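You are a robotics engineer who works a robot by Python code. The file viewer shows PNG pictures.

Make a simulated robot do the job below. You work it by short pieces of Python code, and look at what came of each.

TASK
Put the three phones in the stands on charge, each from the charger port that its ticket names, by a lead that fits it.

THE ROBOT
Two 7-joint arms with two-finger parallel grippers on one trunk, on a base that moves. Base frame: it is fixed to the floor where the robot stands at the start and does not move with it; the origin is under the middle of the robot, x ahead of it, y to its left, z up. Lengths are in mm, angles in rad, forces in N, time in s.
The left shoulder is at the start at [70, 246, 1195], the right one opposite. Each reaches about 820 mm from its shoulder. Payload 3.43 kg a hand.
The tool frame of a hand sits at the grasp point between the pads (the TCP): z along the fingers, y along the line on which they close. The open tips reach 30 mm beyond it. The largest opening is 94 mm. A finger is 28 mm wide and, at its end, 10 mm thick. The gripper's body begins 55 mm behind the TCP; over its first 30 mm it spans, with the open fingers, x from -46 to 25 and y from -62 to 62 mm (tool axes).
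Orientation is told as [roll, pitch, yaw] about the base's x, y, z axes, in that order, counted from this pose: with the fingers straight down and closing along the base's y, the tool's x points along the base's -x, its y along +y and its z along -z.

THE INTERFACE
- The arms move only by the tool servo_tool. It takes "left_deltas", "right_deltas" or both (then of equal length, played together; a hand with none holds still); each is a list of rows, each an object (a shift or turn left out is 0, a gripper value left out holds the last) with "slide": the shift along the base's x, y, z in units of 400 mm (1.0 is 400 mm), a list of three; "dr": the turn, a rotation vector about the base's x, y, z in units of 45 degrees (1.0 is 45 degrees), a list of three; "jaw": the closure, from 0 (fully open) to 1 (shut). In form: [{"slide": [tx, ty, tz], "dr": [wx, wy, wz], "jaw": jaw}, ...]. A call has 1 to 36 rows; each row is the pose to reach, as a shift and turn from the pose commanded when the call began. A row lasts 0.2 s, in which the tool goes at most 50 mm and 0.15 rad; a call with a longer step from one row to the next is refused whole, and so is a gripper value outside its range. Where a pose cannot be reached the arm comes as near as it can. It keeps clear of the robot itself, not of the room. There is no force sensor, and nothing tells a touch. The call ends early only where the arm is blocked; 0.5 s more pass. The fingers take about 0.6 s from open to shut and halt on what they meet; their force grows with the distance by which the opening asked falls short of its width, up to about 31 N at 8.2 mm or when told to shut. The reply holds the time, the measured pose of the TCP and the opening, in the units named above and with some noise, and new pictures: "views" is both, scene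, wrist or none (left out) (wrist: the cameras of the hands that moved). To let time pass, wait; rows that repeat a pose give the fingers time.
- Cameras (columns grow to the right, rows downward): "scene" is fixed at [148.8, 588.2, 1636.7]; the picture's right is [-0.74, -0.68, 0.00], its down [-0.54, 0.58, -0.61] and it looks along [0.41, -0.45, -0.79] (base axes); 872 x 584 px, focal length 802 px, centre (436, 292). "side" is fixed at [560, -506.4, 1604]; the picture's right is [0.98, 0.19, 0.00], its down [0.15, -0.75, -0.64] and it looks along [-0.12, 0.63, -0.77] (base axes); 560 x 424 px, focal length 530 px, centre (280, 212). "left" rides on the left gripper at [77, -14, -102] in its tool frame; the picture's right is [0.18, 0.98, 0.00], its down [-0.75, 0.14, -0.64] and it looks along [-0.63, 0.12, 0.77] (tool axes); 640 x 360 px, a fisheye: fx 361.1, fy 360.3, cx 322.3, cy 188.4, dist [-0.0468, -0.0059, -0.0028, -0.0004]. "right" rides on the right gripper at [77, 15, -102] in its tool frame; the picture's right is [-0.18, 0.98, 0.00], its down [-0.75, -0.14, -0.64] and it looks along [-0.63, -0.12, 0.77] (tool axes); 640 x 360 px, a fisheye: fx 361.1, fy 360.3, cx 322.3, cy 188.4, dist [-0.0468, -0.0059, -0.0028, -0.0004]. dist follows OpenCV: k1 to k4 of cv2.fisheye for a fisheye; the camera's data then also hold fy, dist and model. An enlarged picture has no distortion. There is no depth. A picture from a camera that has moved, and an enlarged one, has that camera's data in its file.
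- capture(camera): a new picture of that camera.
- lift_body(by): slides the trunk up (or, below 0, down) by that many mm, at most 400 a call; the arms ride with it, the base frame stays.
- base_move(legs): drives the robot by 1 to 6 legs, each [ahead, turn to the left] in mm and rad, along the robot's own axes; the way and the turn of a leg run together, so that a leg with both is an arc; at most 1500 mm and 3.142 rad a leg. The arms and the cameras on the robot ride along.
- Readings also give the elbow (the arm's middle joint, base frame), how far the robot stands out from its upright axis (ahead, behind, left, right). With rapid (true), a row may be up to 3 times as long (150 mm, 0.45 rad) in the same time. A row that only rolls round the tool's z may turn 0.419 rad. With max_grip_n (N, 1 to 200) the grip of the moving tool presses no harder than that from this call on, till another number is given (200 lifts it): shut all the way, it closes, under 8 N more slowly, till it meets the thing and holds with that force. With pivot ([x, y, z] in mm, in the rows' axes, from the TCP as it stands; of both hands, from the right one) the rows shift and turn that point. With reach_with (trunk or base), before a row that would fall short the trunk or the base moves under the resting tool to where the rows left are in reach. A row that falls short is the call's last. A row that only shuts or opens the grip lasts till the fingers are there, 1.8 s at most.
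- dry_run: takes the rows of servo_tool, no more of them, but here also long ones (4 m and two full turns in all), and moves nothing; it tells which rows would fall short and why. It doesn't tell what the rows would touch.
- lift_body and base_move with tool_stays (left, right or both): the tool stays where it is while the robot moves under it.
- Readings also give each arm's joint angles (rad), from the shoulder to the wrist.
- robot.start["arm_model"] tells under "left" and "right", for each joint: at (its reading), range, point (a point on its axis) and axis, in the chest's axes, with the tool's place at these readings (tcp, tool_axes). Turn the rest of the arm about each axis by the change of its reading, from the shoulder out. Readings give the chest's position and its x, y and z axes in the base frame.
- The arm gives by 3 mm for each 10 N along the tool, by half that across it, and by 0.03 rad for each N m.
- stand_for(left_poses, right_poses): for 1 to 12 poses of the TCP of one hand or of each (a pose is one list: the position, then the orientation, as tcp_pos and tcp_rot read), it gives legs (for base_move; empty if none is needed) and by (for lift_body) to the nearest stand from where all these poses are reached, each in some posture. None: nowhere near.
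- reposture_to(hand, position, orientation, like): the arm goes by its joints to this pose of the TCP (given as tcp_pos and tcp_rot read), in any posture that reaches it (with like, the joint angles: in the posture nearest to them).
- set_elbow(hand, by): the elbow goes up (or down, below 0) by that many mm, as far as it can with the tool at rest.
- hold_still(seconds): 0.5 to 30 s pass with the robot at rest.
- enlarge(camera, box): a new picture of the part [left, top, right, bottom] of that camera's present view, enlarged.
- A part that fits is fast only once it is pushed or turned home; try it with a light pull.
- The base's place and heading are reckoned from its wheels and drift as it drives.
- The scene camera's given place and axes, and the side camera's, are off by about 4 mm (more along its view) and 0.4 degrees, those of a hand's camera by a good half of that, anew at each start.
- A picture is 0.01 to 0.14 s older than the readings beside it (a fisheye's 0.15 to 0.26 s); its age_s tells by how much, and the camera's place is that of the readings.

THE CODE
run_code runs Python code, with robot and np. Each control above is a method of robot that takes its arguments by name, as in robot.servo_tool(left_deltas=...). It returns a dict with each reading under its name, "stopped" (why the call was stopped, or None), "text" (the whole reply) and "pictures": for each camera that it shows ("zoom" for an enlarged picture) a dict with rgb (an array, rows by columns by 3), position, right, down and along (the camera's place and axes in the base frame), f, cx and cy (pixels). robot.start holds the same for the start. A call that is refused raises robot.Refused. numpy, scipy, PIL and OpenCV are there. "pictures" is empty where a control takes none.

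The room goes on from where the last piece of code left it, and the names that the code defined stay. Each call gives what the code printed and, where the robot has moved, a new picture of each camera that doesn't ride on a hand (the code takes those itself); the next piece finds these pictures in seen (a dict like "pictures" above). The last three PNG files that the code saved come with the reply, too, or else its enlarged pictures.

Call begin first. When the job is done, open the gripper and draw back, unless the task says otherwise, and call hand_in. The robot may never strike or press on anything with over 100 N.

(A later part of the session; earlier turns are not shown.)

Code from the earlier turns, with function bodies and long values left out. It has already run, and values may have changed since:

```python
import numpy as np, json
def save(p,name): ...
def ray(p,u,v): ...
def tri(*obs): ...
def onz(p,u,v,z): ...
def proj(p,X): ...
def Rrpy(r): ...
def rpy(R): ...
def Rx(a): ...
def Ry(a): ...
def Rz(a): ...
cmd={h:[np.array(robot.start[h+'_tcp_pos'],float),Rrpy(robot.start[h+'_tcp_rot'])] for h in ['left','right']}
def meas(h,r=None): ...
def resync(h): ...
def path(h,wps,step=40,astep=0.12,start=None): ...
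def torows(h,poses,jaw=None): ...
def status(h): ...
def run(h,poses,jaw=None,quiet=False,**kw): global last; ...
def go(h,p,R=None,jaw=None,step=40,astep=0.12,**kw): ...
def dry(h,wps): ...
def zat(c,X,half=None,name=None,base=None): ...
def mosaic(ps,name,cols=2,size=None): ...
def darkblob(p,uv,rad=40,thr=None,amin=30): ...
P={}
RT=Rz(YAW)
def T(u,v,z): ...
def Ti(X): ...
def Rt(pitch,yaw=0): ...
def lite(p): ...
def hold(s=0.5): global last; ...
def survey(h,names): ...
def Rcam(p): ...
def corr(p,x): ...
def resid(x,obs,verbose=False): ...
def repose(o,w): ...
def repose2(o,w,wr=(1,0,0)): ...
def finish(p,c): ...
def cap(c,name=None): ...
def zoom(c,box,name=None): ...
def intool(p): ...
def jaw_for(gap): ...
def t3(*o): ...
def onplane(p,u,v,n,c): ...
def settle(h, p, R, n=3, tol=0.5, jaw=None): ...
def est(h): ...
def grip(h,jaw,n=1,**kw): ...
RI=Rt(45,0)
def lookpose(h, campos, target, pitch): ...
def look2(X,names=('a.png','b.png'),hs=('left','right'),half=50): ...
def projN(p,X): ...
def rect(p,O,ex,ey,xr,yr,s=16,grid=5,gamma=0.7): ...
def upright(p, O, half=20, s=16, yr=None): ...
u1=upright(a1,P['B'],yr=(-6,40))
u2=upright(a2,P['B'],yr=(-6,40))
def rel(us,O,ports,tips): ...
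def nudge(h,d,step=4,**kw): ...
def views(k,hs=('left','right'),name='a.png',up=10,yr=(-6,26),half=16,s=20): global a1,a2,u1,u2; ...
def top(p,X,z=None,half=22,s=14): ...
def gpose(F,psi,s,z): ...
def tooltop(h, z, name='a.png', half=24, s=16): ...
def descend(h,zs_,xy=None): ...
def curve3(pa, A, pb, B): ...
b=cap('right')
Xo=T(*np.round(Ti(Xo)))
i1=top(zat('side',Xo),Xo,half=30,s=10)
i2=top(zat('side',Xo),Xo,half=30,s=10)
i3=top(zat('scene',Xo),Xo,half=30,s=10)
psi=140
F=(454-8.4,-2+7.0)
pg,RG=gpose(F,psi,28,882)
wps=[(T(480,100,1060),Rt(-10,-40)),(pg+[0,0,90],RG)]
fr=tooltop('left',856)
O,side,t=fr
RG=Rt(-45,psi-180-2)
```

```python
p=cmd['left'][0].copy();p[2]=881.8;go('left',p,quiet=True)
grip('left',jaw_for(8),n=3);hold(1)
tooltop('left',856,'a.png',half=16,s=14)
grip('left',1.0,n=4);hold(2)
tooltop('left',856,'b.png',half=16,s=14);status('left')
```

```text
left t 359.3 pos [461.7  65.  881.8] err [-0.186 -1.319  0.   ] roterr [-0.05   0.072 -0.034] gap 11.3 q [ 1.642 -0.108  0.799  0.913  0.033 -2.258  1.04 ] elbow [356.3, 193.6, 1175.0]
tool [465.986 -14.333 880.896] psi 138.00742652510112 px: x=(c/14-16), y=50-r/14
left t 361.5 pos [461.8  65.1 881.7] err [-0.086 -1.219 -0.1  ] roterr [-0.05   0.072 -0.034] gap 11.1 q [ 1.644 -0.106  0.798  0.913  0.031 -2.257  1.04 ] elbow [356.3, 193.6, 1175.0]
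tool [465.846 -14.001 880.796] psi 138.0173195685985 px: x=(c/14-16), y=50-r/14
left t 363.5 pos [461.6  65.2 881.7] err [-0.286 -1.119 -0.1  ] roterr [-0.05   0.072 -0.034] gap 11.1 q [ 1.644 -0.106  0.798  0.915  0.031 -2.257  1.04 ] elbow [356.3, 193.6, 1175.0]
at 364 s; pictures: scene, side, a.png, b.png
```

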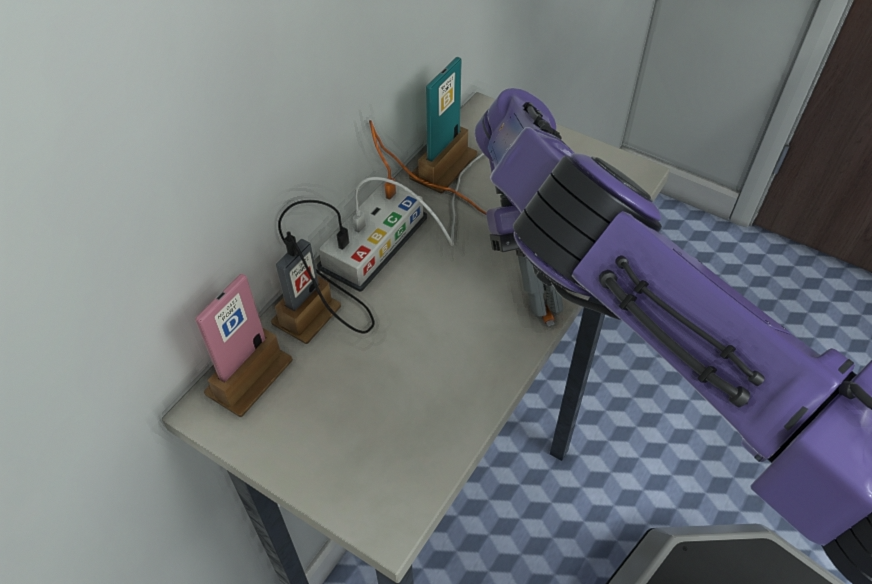

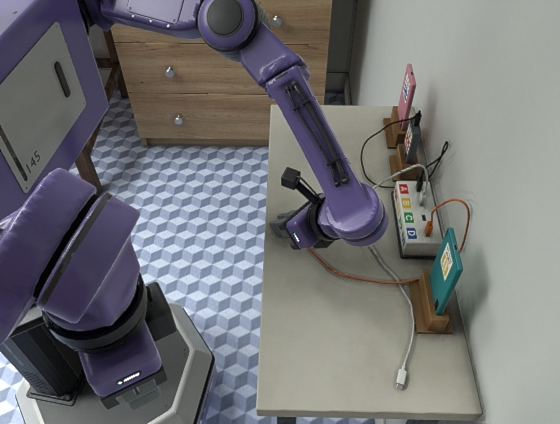

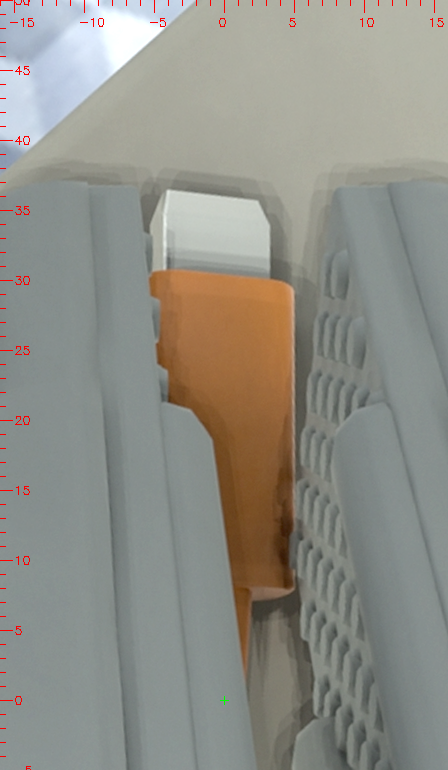

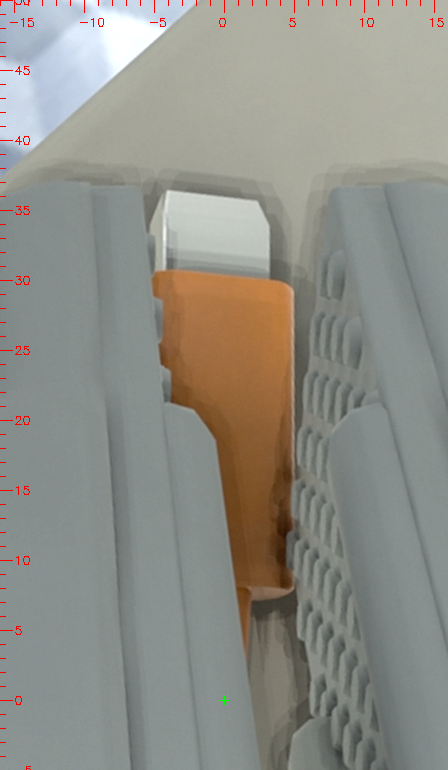

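```python
grip('left',jaw_for(15),n=3,quiet=True)
descend('left',[885.3])
grip('left',jaw_for(9.6),n=4);hold()
descend('left',[883.5,882,880.5,879.3])
tooltop('left',856,'a.png',half=16,s=14);status('left')
```

```text
885.3 meas [466.689 -13.634 883.4  ] est [466.462 -13.475 883.444] [-0.119  0.074  0.034]
left t 366.8 pos [462.4  65.9 883.3] err [ 0.514 -0.419 -2.   ] roterr [-0.05   0.072  0.081] gap 11.4 q [ 1.653 -0.103  0.796  0.923  0.037 -2.258  1.04 ] elbow [355.7, 193.5, 1174.6]
883.5 meas [466.852 -13.865 883.3  ] est [466.601 -13.729 883.357] [-0.101  0.059  0.088]
882 meas [466.801 -14.161 882.7  ] est [466.492 -13.461 883.024] [-0.013  0.136  0.039]
880.5 meas [466.591 -13.617 882.5  ] est [465.735 -13.355 882.109] [-0.082  0.142  0.046]
879.3 meas [466.023 -15.142 881.6  ] est [465.204 -14.221 880.865] [-0.074  0.104  0.106]
tool [465.204 -14.221 880.865] psi 138.10630658050522 px: x=(c/14-16), y=50-r/14
left t 371.6 pos [461.8  64.4 881.6] err [-0.086 -1.919  2.3  ] roterr [-0.05   0.072  0.138] gap 11.5 q [ 1.642 -0.11   0.792  0.911  0.035 -2.255  1.035] elbow [355.6, 193.4, 1174.8]
at 372 s; pictures: scene, side, a.png
```

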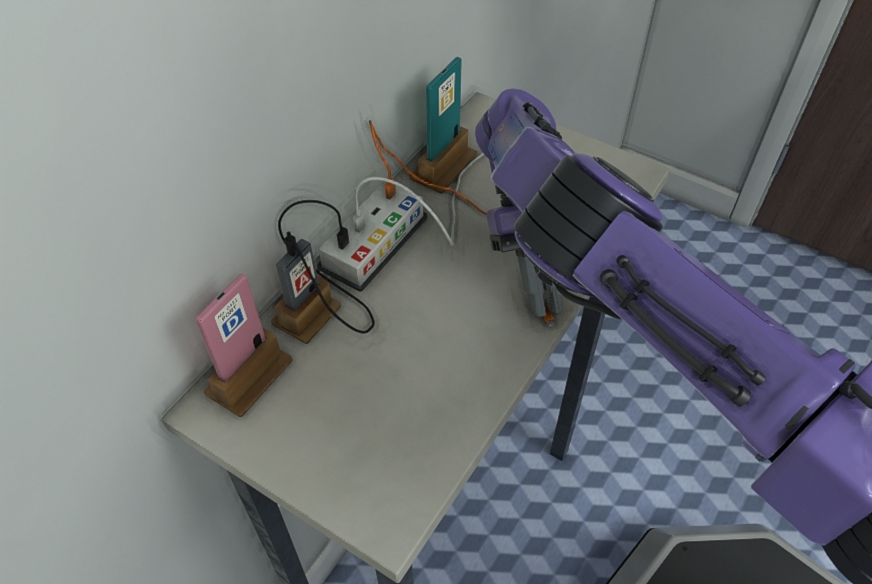

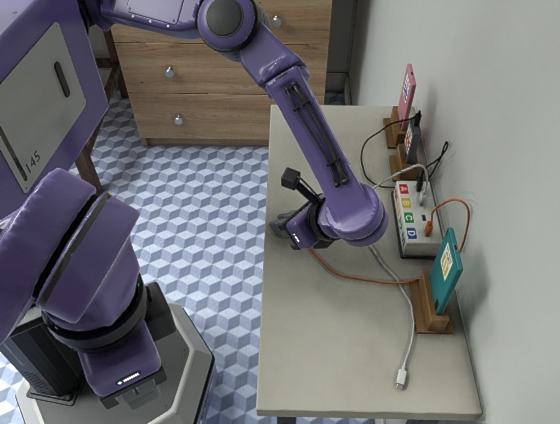

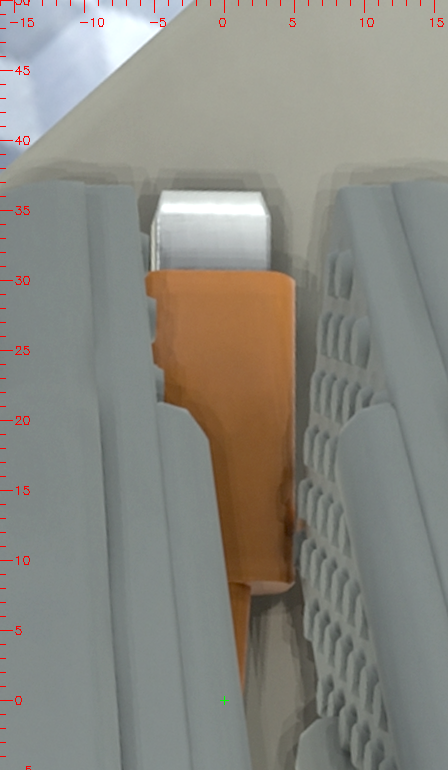

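```python
grip('left',1.0,n=4);hold()
descend('left',[882])
tooltop('left',856,'a.png',half=16,s=14)
wps=[(T(480,-20,930),RG),(T(520,-30,1030),Rt(-10,-40)),(T(570,-30,1130),Rt(30,-25)),(T(620,0,1230),Rt(45,-10))]
dry('left',wps+[(T(650,200,1200),RI),(T(671,258,1040),RI)])
run('left',path('left',wps,step=20,astep=0.09));hold()
cap('left','b.png');
```

```text
left t 372.7 pos [461.9  64.6 881.6] err [ 0.014 -1.719  2.3  ] roterr [-0.084  0.094  0.064] gap 10.9 q [ 1.642 -0.11   0.792  0.909  0.035 -2.255  1.035] elbow [357.8, 196.0, 1173.3]
882 meas [467.006 -12.978 881.4  ] est [466.248 -13.121 880.946] [-0.089  0.012  0.143]
tool [466.248 -13.121 880.946] psi 138.14325626020948 px: x=(c/14-16), y=50-r/14
every row is in reach
left t 380.1 pos [ 612.3  104.3 1228.5] err [ 1.347 -1.23  -1.5  ] roterr [ 0.039 -0.264 -0.103] gap 11.0 q [ 2.428  0.482  1.038  1.642 -1.192 -1.255  1.48 ] elbow [257.9, 358.1, 1367.4]
at 381 s; pictures: scene, side, a.png, b.png
```

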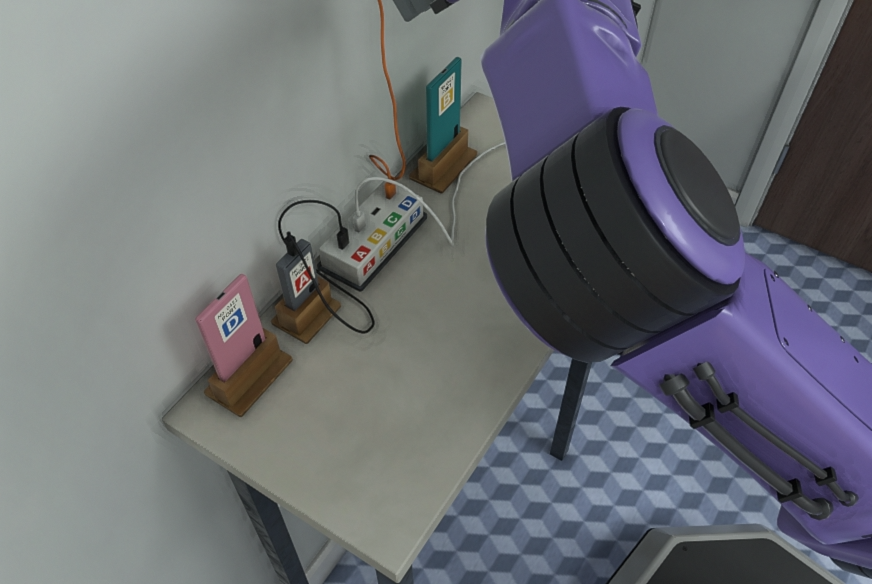

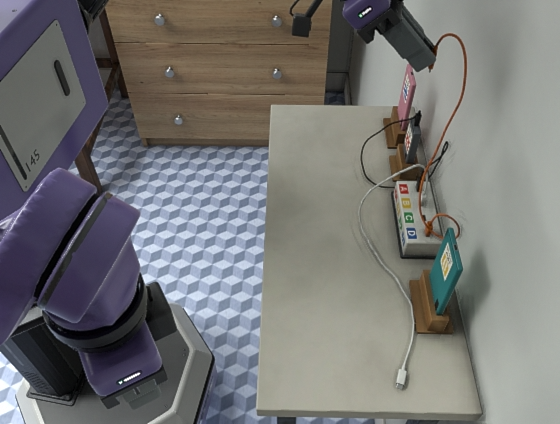

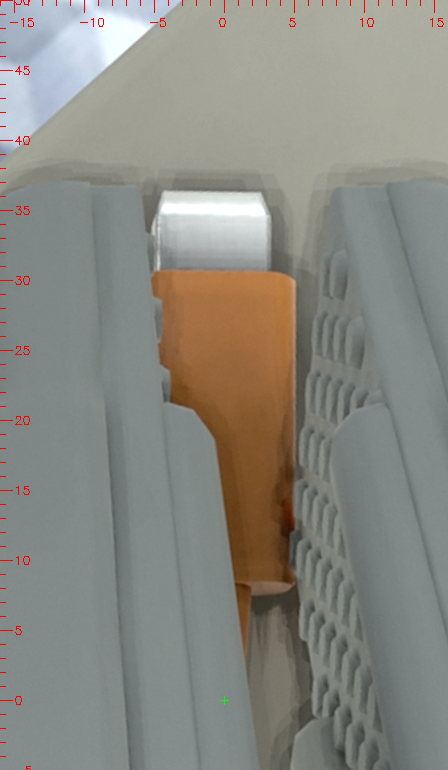

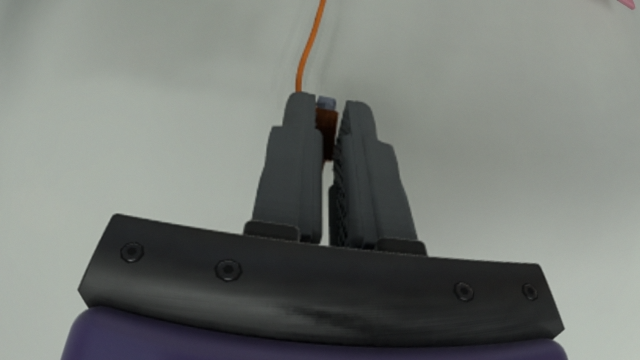

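```python
zoom('scene',[320,110,450,230],'a.png');zoom('side',[390,170,480,260],'b.png')
pv,Rv=lookpose('right',T(500,-260,1060),P['D'],30);print(Ti(pv))
go('right',pv,Rv,step=30,jaw=0);hold()
cap('right','c.png');
```

```text
[ 579.621 -171.782 1009.608]
right t 383.8 pos [ 597.7  -70.7 1008.1] err [-2.702 -0.081 -1.508] roterr [-0.229 -0.    -0.322] gap 93.9 q [ 1.852  0.592  1.187  1.517 -0.878 -1.016 -0.075] elbow [318.5, -385.1, 1233.6]
at 384 s; pictures: scene, side, a.png, b.png, c.png
```

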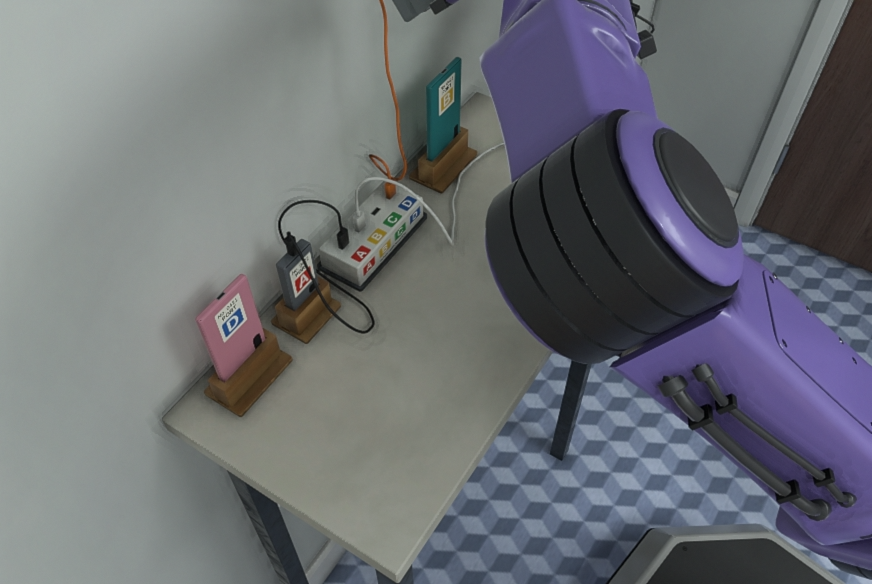

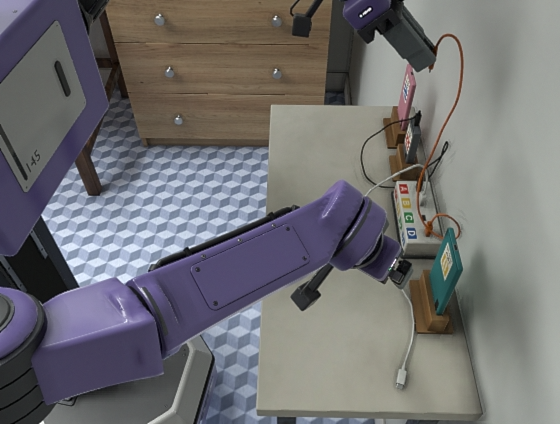

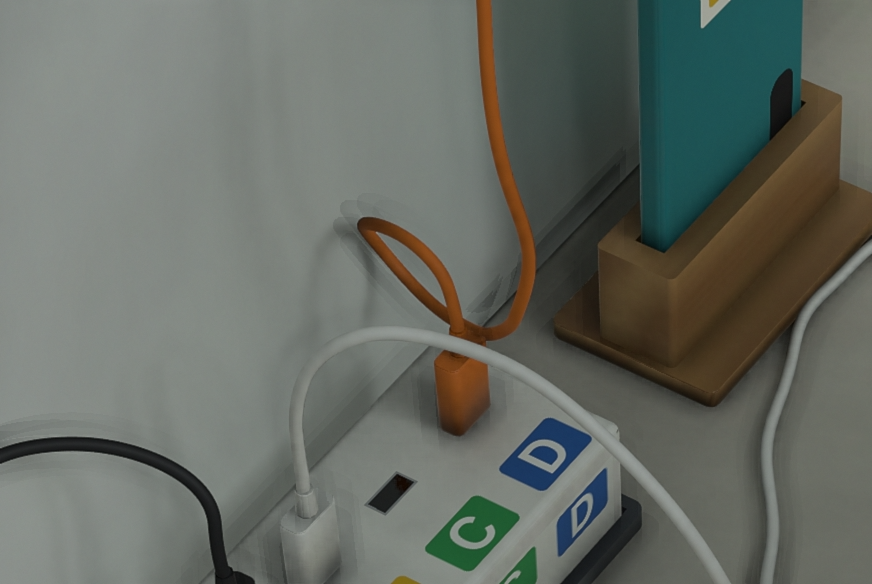

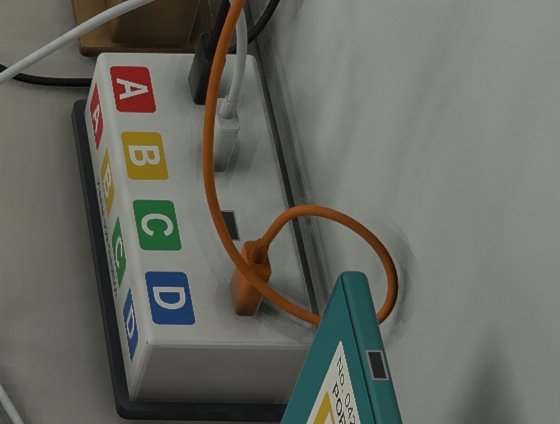

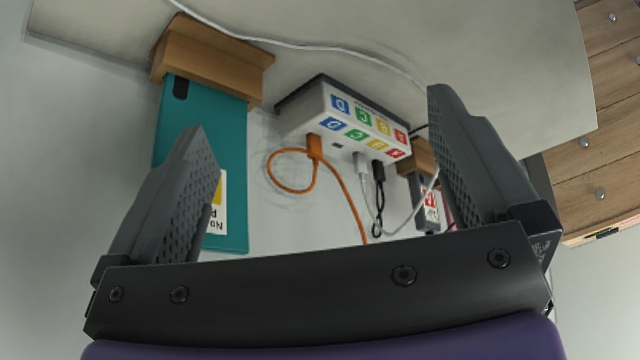

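```python
run('left',path('left',[(T(640,130,1180),Rt(45,-10)),(T(655,215,1100),Rt(45,-5))],step=12,astep=0.06));hold()
go('right',T(570,-150,1040),Rt(42,65));hold()
cap('right','a.png');zoom('side',[350,30,500,260],'b.png');
```

```text
left t 389.2 pos [ 609.8  322.7 1099.8] err [ 0.953 -0.65  -0.2  ] roterr [-0.154 -0.105 -0.092] gap 11.0 q [ 2.37   1.075  0.798  1.894 -1.618 -1.056  1.297] elbow [193.4, 492.3, 1272.5]
right t 390.9 pos [ 585.   -52.4 1040.4] err [-2.214 -1.608  0.4  ] roterr [-0.223  0.061 -0.144] gap 93.9 q [ 1.733  0.682  1.368  1.555 -0.782 -0.979 -0.361] elbow [315.0, -405.5, 1213.2]
at 391 s; pictures: scene, side, a.png, b.png
```

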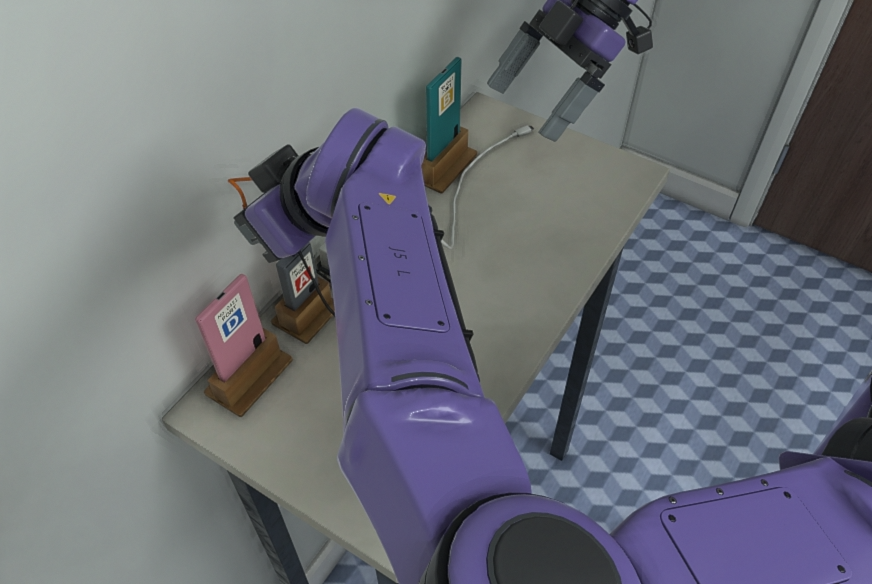

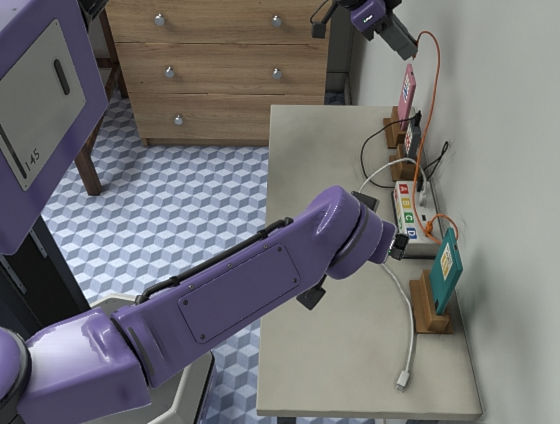

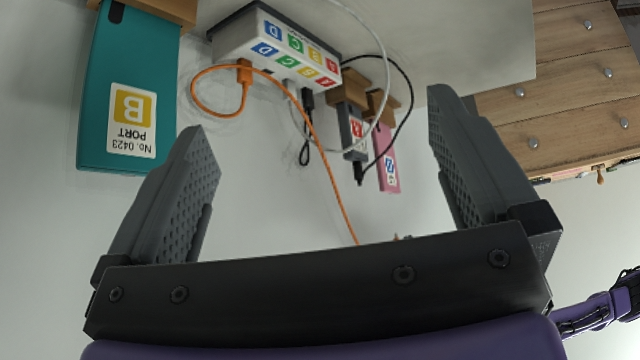

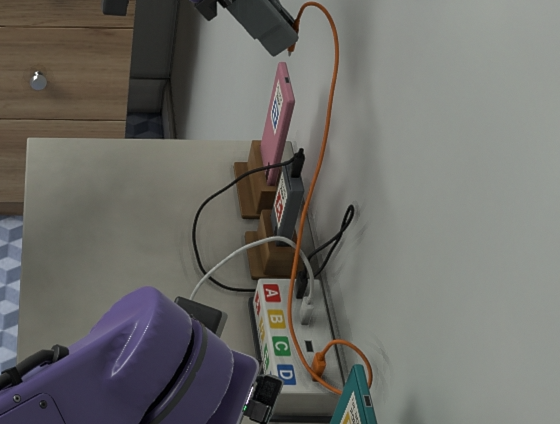

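```python
go('left',T(671,258,1059),RI,step=10,astep=0.05)
pv,Rv=lookpose('right',T(545,-120,1085),P['pink'],45);print(Ti(pv))
dry('right',[(pv,Rv)])
go('right',pv,Rv,step=20);hold()
views('pink',up=16,yr=(-8,38),half=20,s=16)
cap('right','b.png');
```

```text
left t 393.3 pos [ 618.   366.3 1059.2] err [ 0.705 -2.146  0.2  ] roterr [-0.054  0.072  0.186] gap 11.0 q [ 2.295  1.115  0.756  1.834 -1.733 -0.995  1.332] elbow [195.0, 498.0, 1256.4]
[ 591.587   -0.995 1066.868]
every row is in reach
right t 395.4 pos [ 582.4  100.1 1067.7] err [-0.724  0.387  0.832] roterr [-0.194  0.018 -0.138] gap 93.9 q [ 1.705  0.26   1.454  1.239 -0.686 -1.025 -0.41 ] elbow [357.0, -293.1, 1210.8]
at 396 s; pictures: scene, side, a.png, b.png
```

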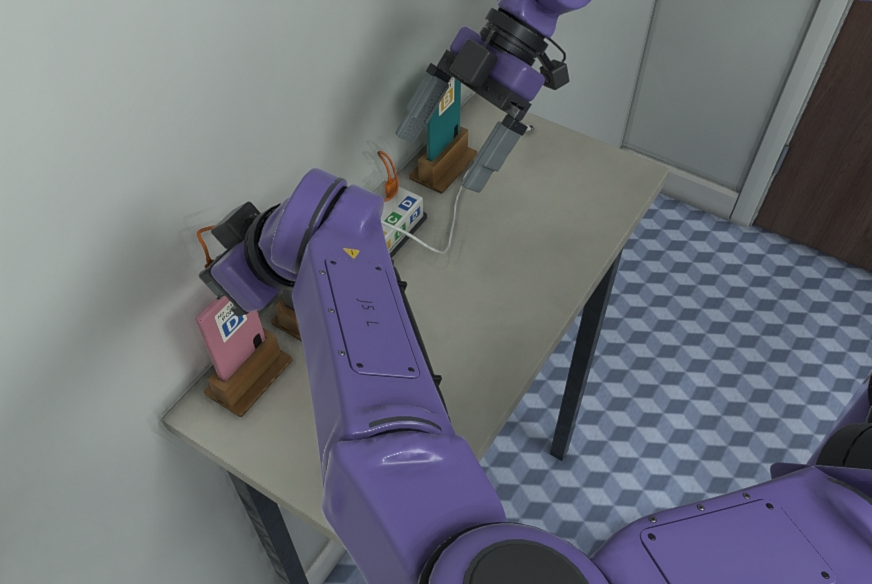

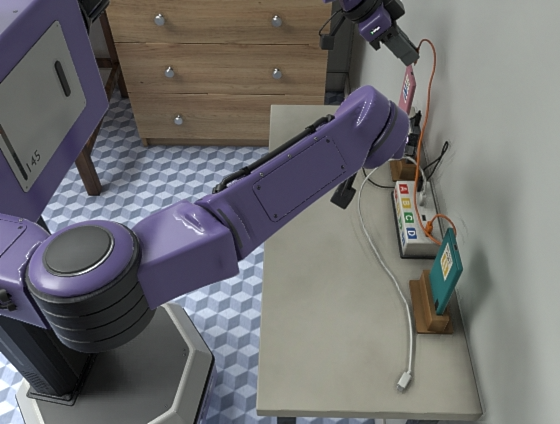

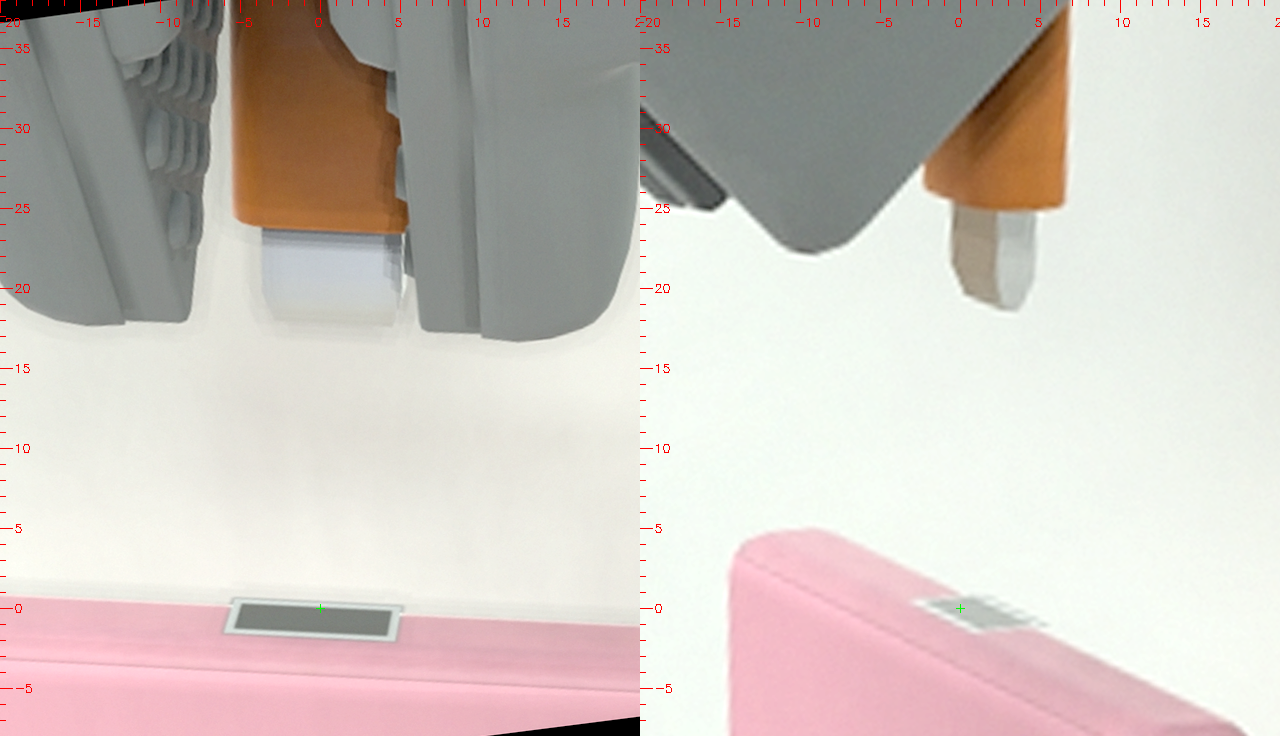

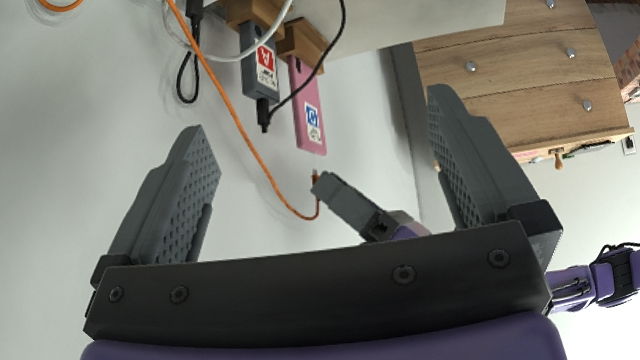

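```python
d=rel((u1,u2),P['pink'],[(314,620),(340,613)],[(332,308),(353,303)])
def tilt(h,deg,off=(26.5,0,-36.5),yaw=0):
    p,R=cmd[h];tip=p+T(*off);dR=RT@Rz(yaw)@Ry(-deg)@RT.T
    go(h,tip+dR@(p-tip),dR@R,quiet=True)
tilt('left',0.9)
nudge('left',[-d[0],-d[1],-(d[2]-3.5)])
views('pink',up=6,yr=(-6,14),half=12,s=26)
```

```text
tip-port (u,v,z) [ 0.421 -1.046 20.079] z each [20.446 19.712]
cmd [ 670.009  259.046 1042.001] meas [ 669.068  259.708 1042.   ] est [ 669.942  259.825 1041.617] rot [ 0.136 -0.107  0.165] gap 11.0
at 398 s; pictures: scene, side, a.png
```

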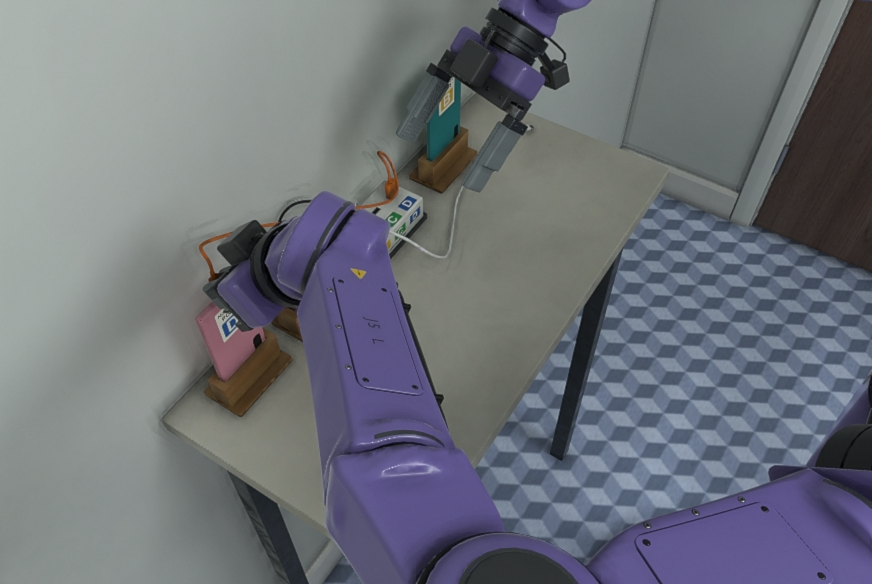

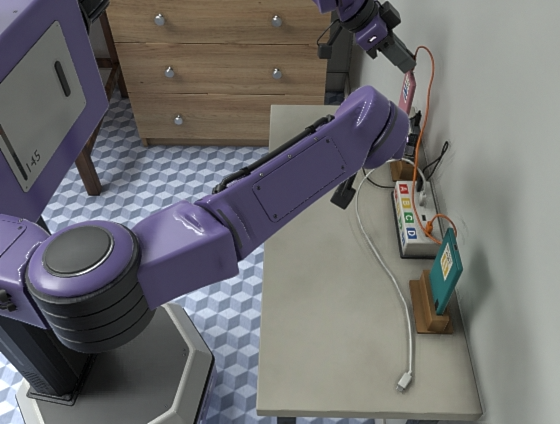

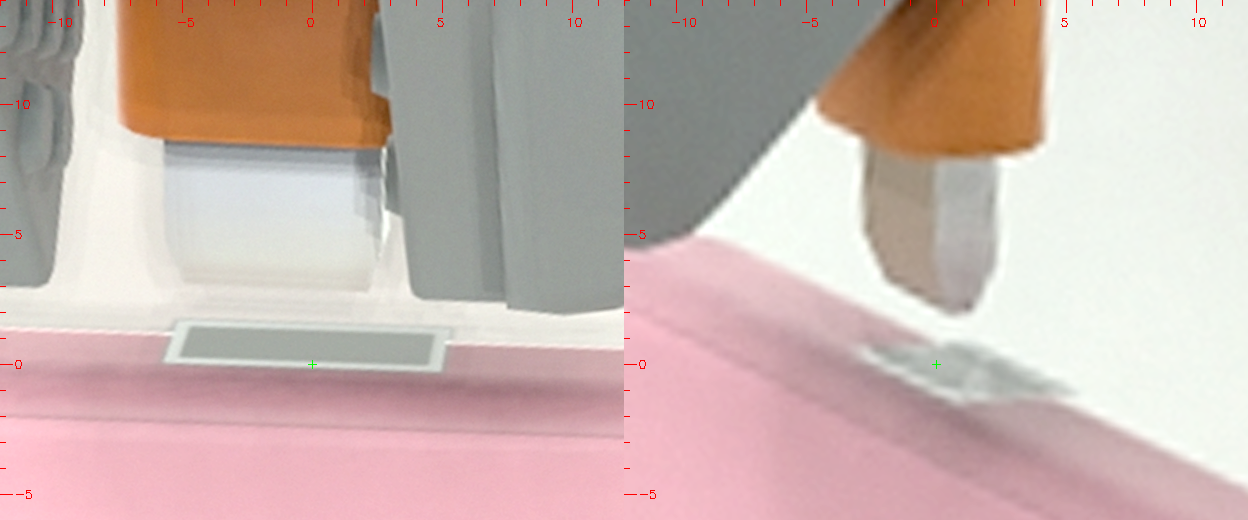

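```python
d=rel((u1,u2),P['pink'],[(307,346),(344,373)],[(277,283),(307,298)])
nudge('left',[-d[0],-d[1],-0.8])
views('pink',up=6,yr=(-6,14),half=12,s=26)
```

```text
tip-port (u,v,z) [-1.111  1.037  2.865] z each [2.895 2.835]
cmd [ 671.12   258.009 1041.201] meas [ 671.17   256.605 1040.   ] est [ 671.195  257.25  1040.776] rot [ 0.176 -0.106  0.125] gap 11.0
at 400 s; pictures: scene, side, a.png
```

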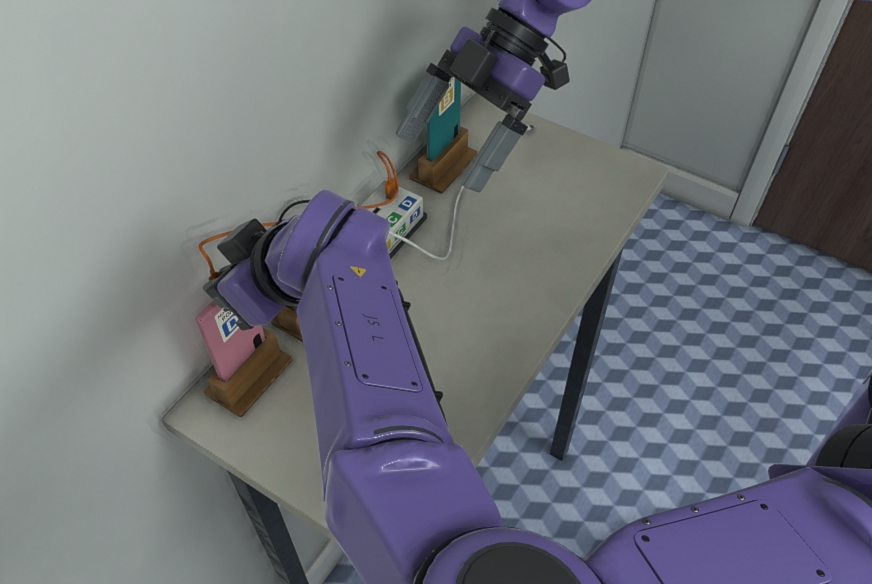

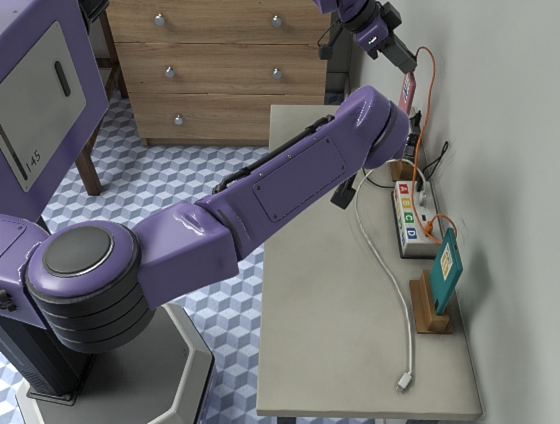

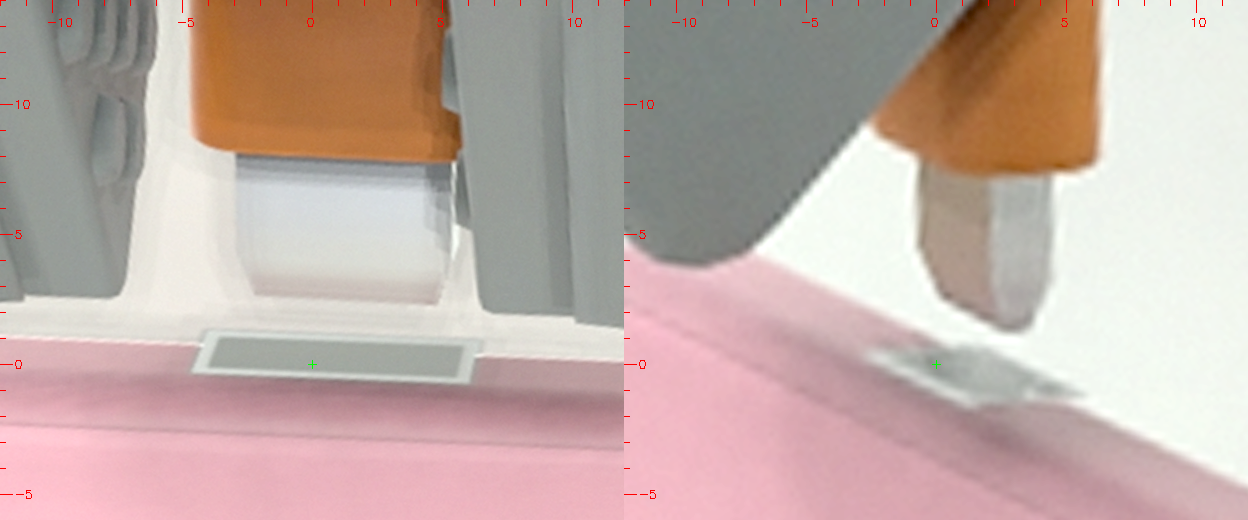

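```python
d=rel((u1,u2),P['pink'],[(337,357),(351,374)],[(347,295),(361,315)])
nudge('left',[-d[0]*0.5,-d[1]*0.5,-4.8],step=1.2)
views('pink',up=6,yr=(-6,12),half=12,s=26)
```

```text
tip-port (u,v,z) [ 0.267 -0.352  2.398] z each [2.439 2.357]
cmd [ 670.986  258.185 1036.401] meas [ 671.456  257.672 1038.2  ] est [ 670.588  257.958 1038.359] rot [ 0.108 -0.326  0.059] gap 11.0
at 401 s; pictures: scene, side, a.png
```

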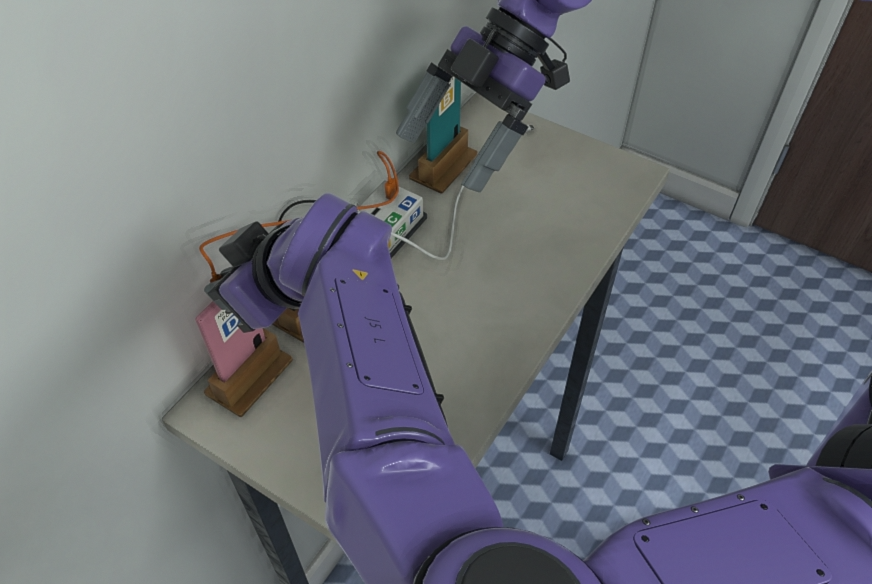

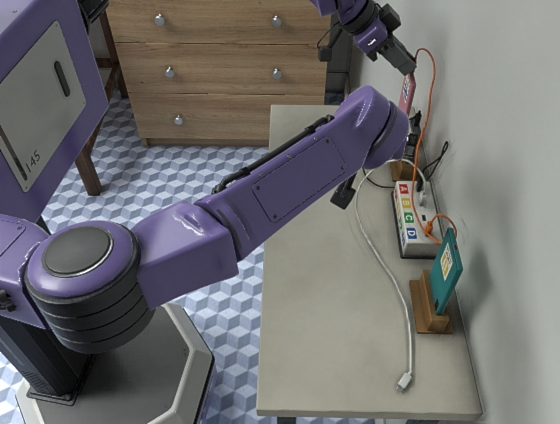

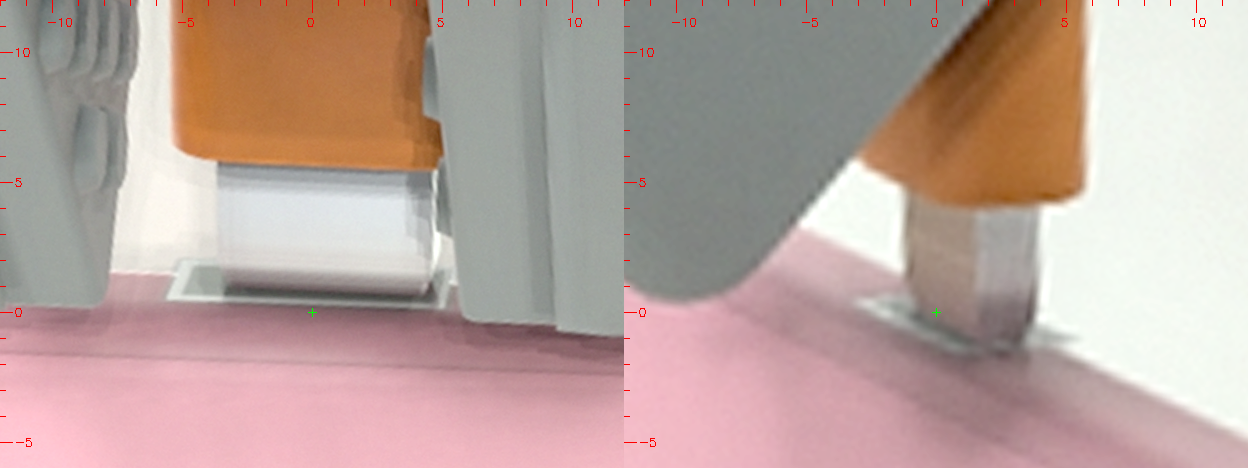

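```python
nudge('left',[0.1,0.6,-0.5],step=1)
nudge('left',[0.2,0,-2],step=1)
views('pink',up=6,yr=(-6,12),half=12,s=26)
```

```text
cmd [ 671.086  258.785 1035.901] meas [ 669.523  258.818 1037.2  ] est [ 670.36   258.732 1037.045] rot [ 0.019 -0.446 -0.018] gap 11.0
cmd [ 671.286  258.785 1033.901] meas [ 669.356  258.44  1036.8  ] est [ 669.919  258.545 1036.888] rot [ 0.134 -0.612  0.106] gap 11.0
at 403 s; pictures: scene, side, a.png
```

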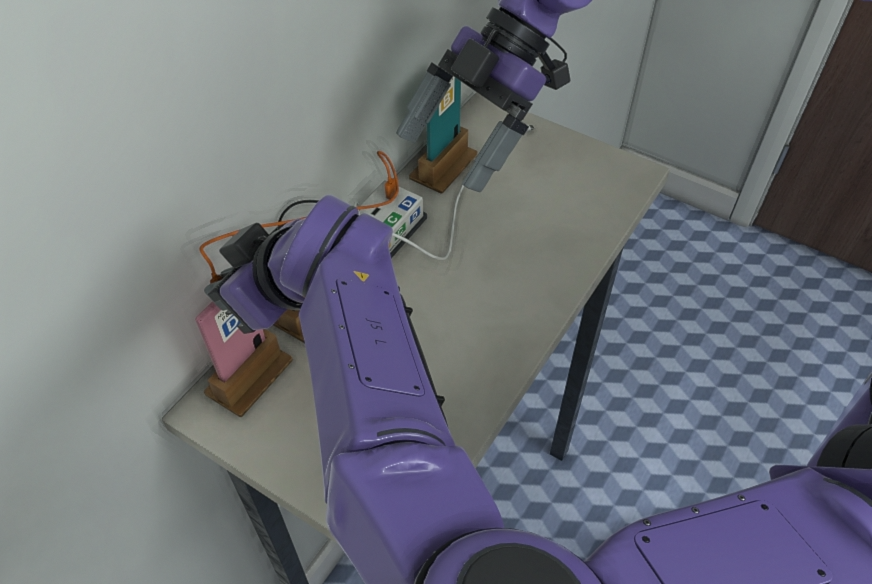

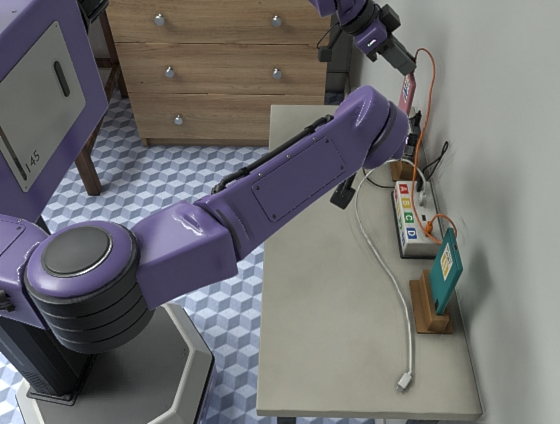

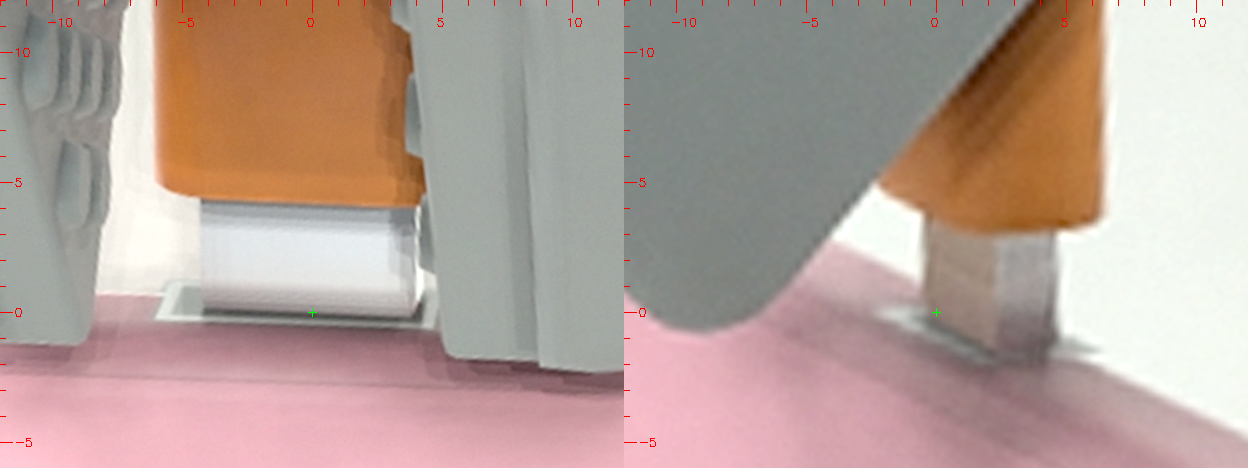

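```python
nudge('left',[0.25,0.3,-2],step=1)
views('pink',up=6,yr=(-6,12),half=12,s=26,name='a.png')
nudge('left',[0.3,0,-1.7],step=1)
views('pink',up=6,yr=(-6,12),half=12,s=26,name='b.png')
```

```text
cmd [ 671.536  259.085 1031.901] meas [ 669.227  258.869 1035.9  ] est [ 670.09   258.171 1036.369] rot [-0.021 -0.618 -0.06 ] gap 11.0
cmd [ 671.836  259.085 1030.201] meas [ 671.096  257.937 1035.6  ] est [ 671.283  258.213 1035.459] rot [ 0.122 -0.909  0.12 ] gap 11.0
at 406 s; pictures: scene, side, a.png, b.png
```

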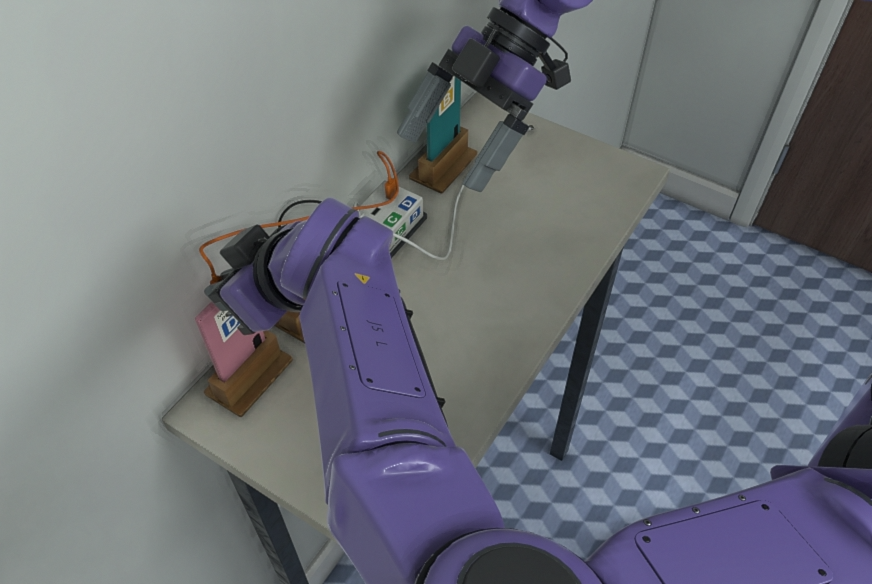

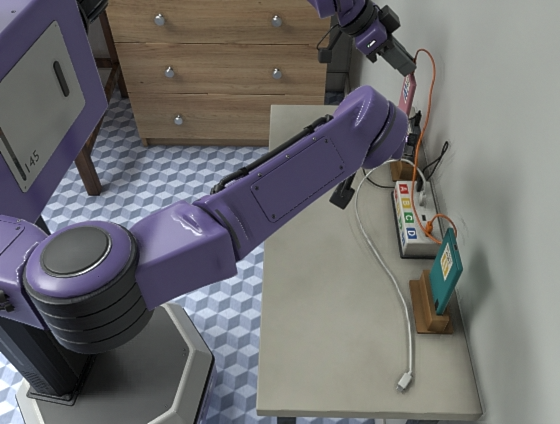

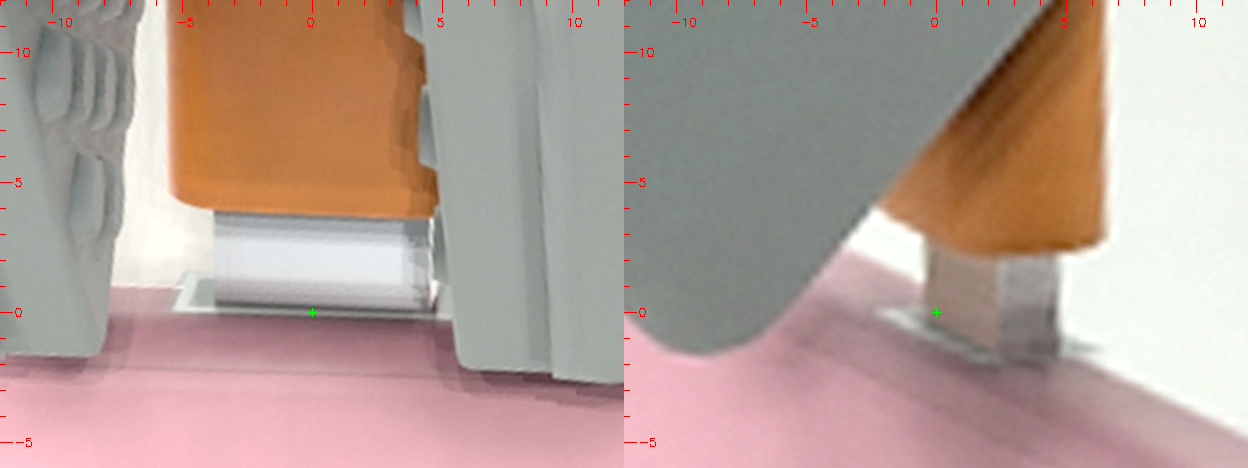

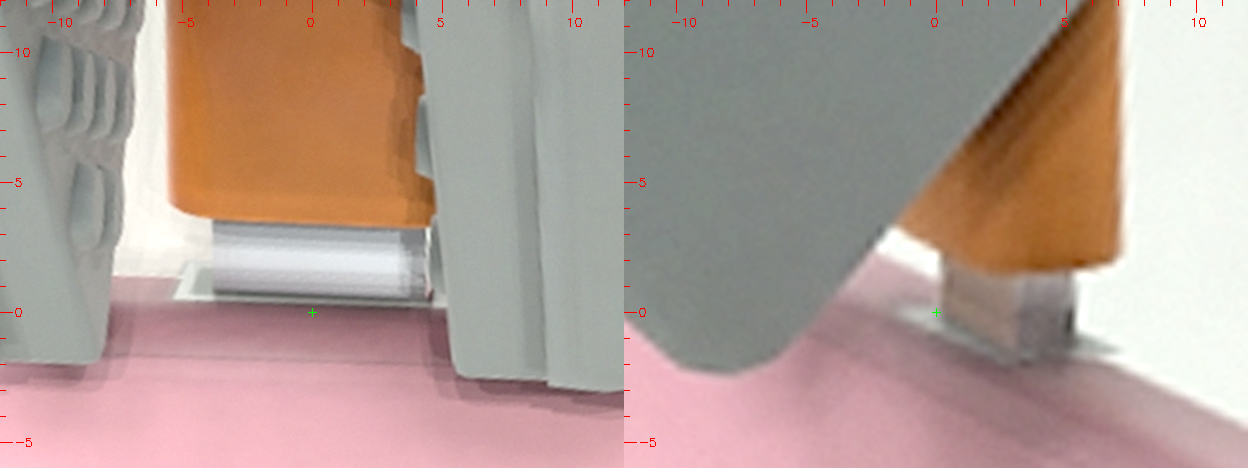

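```python
nudge('left',[-0.3,0,-1.7],step=1)
views('pink',up=6,yr=(-6,12),half=12,s=26,name='a.png')
```

```text
cmd [ 671.536  259.085 1028.501] meas [ 671.195  257.92  1035.3  ] est [ 671.388  258.206 1035.136] rot [ 0.179 -0.941  0.164] gap 11.0
at 407 s; pictures: scene, side, a.png
```

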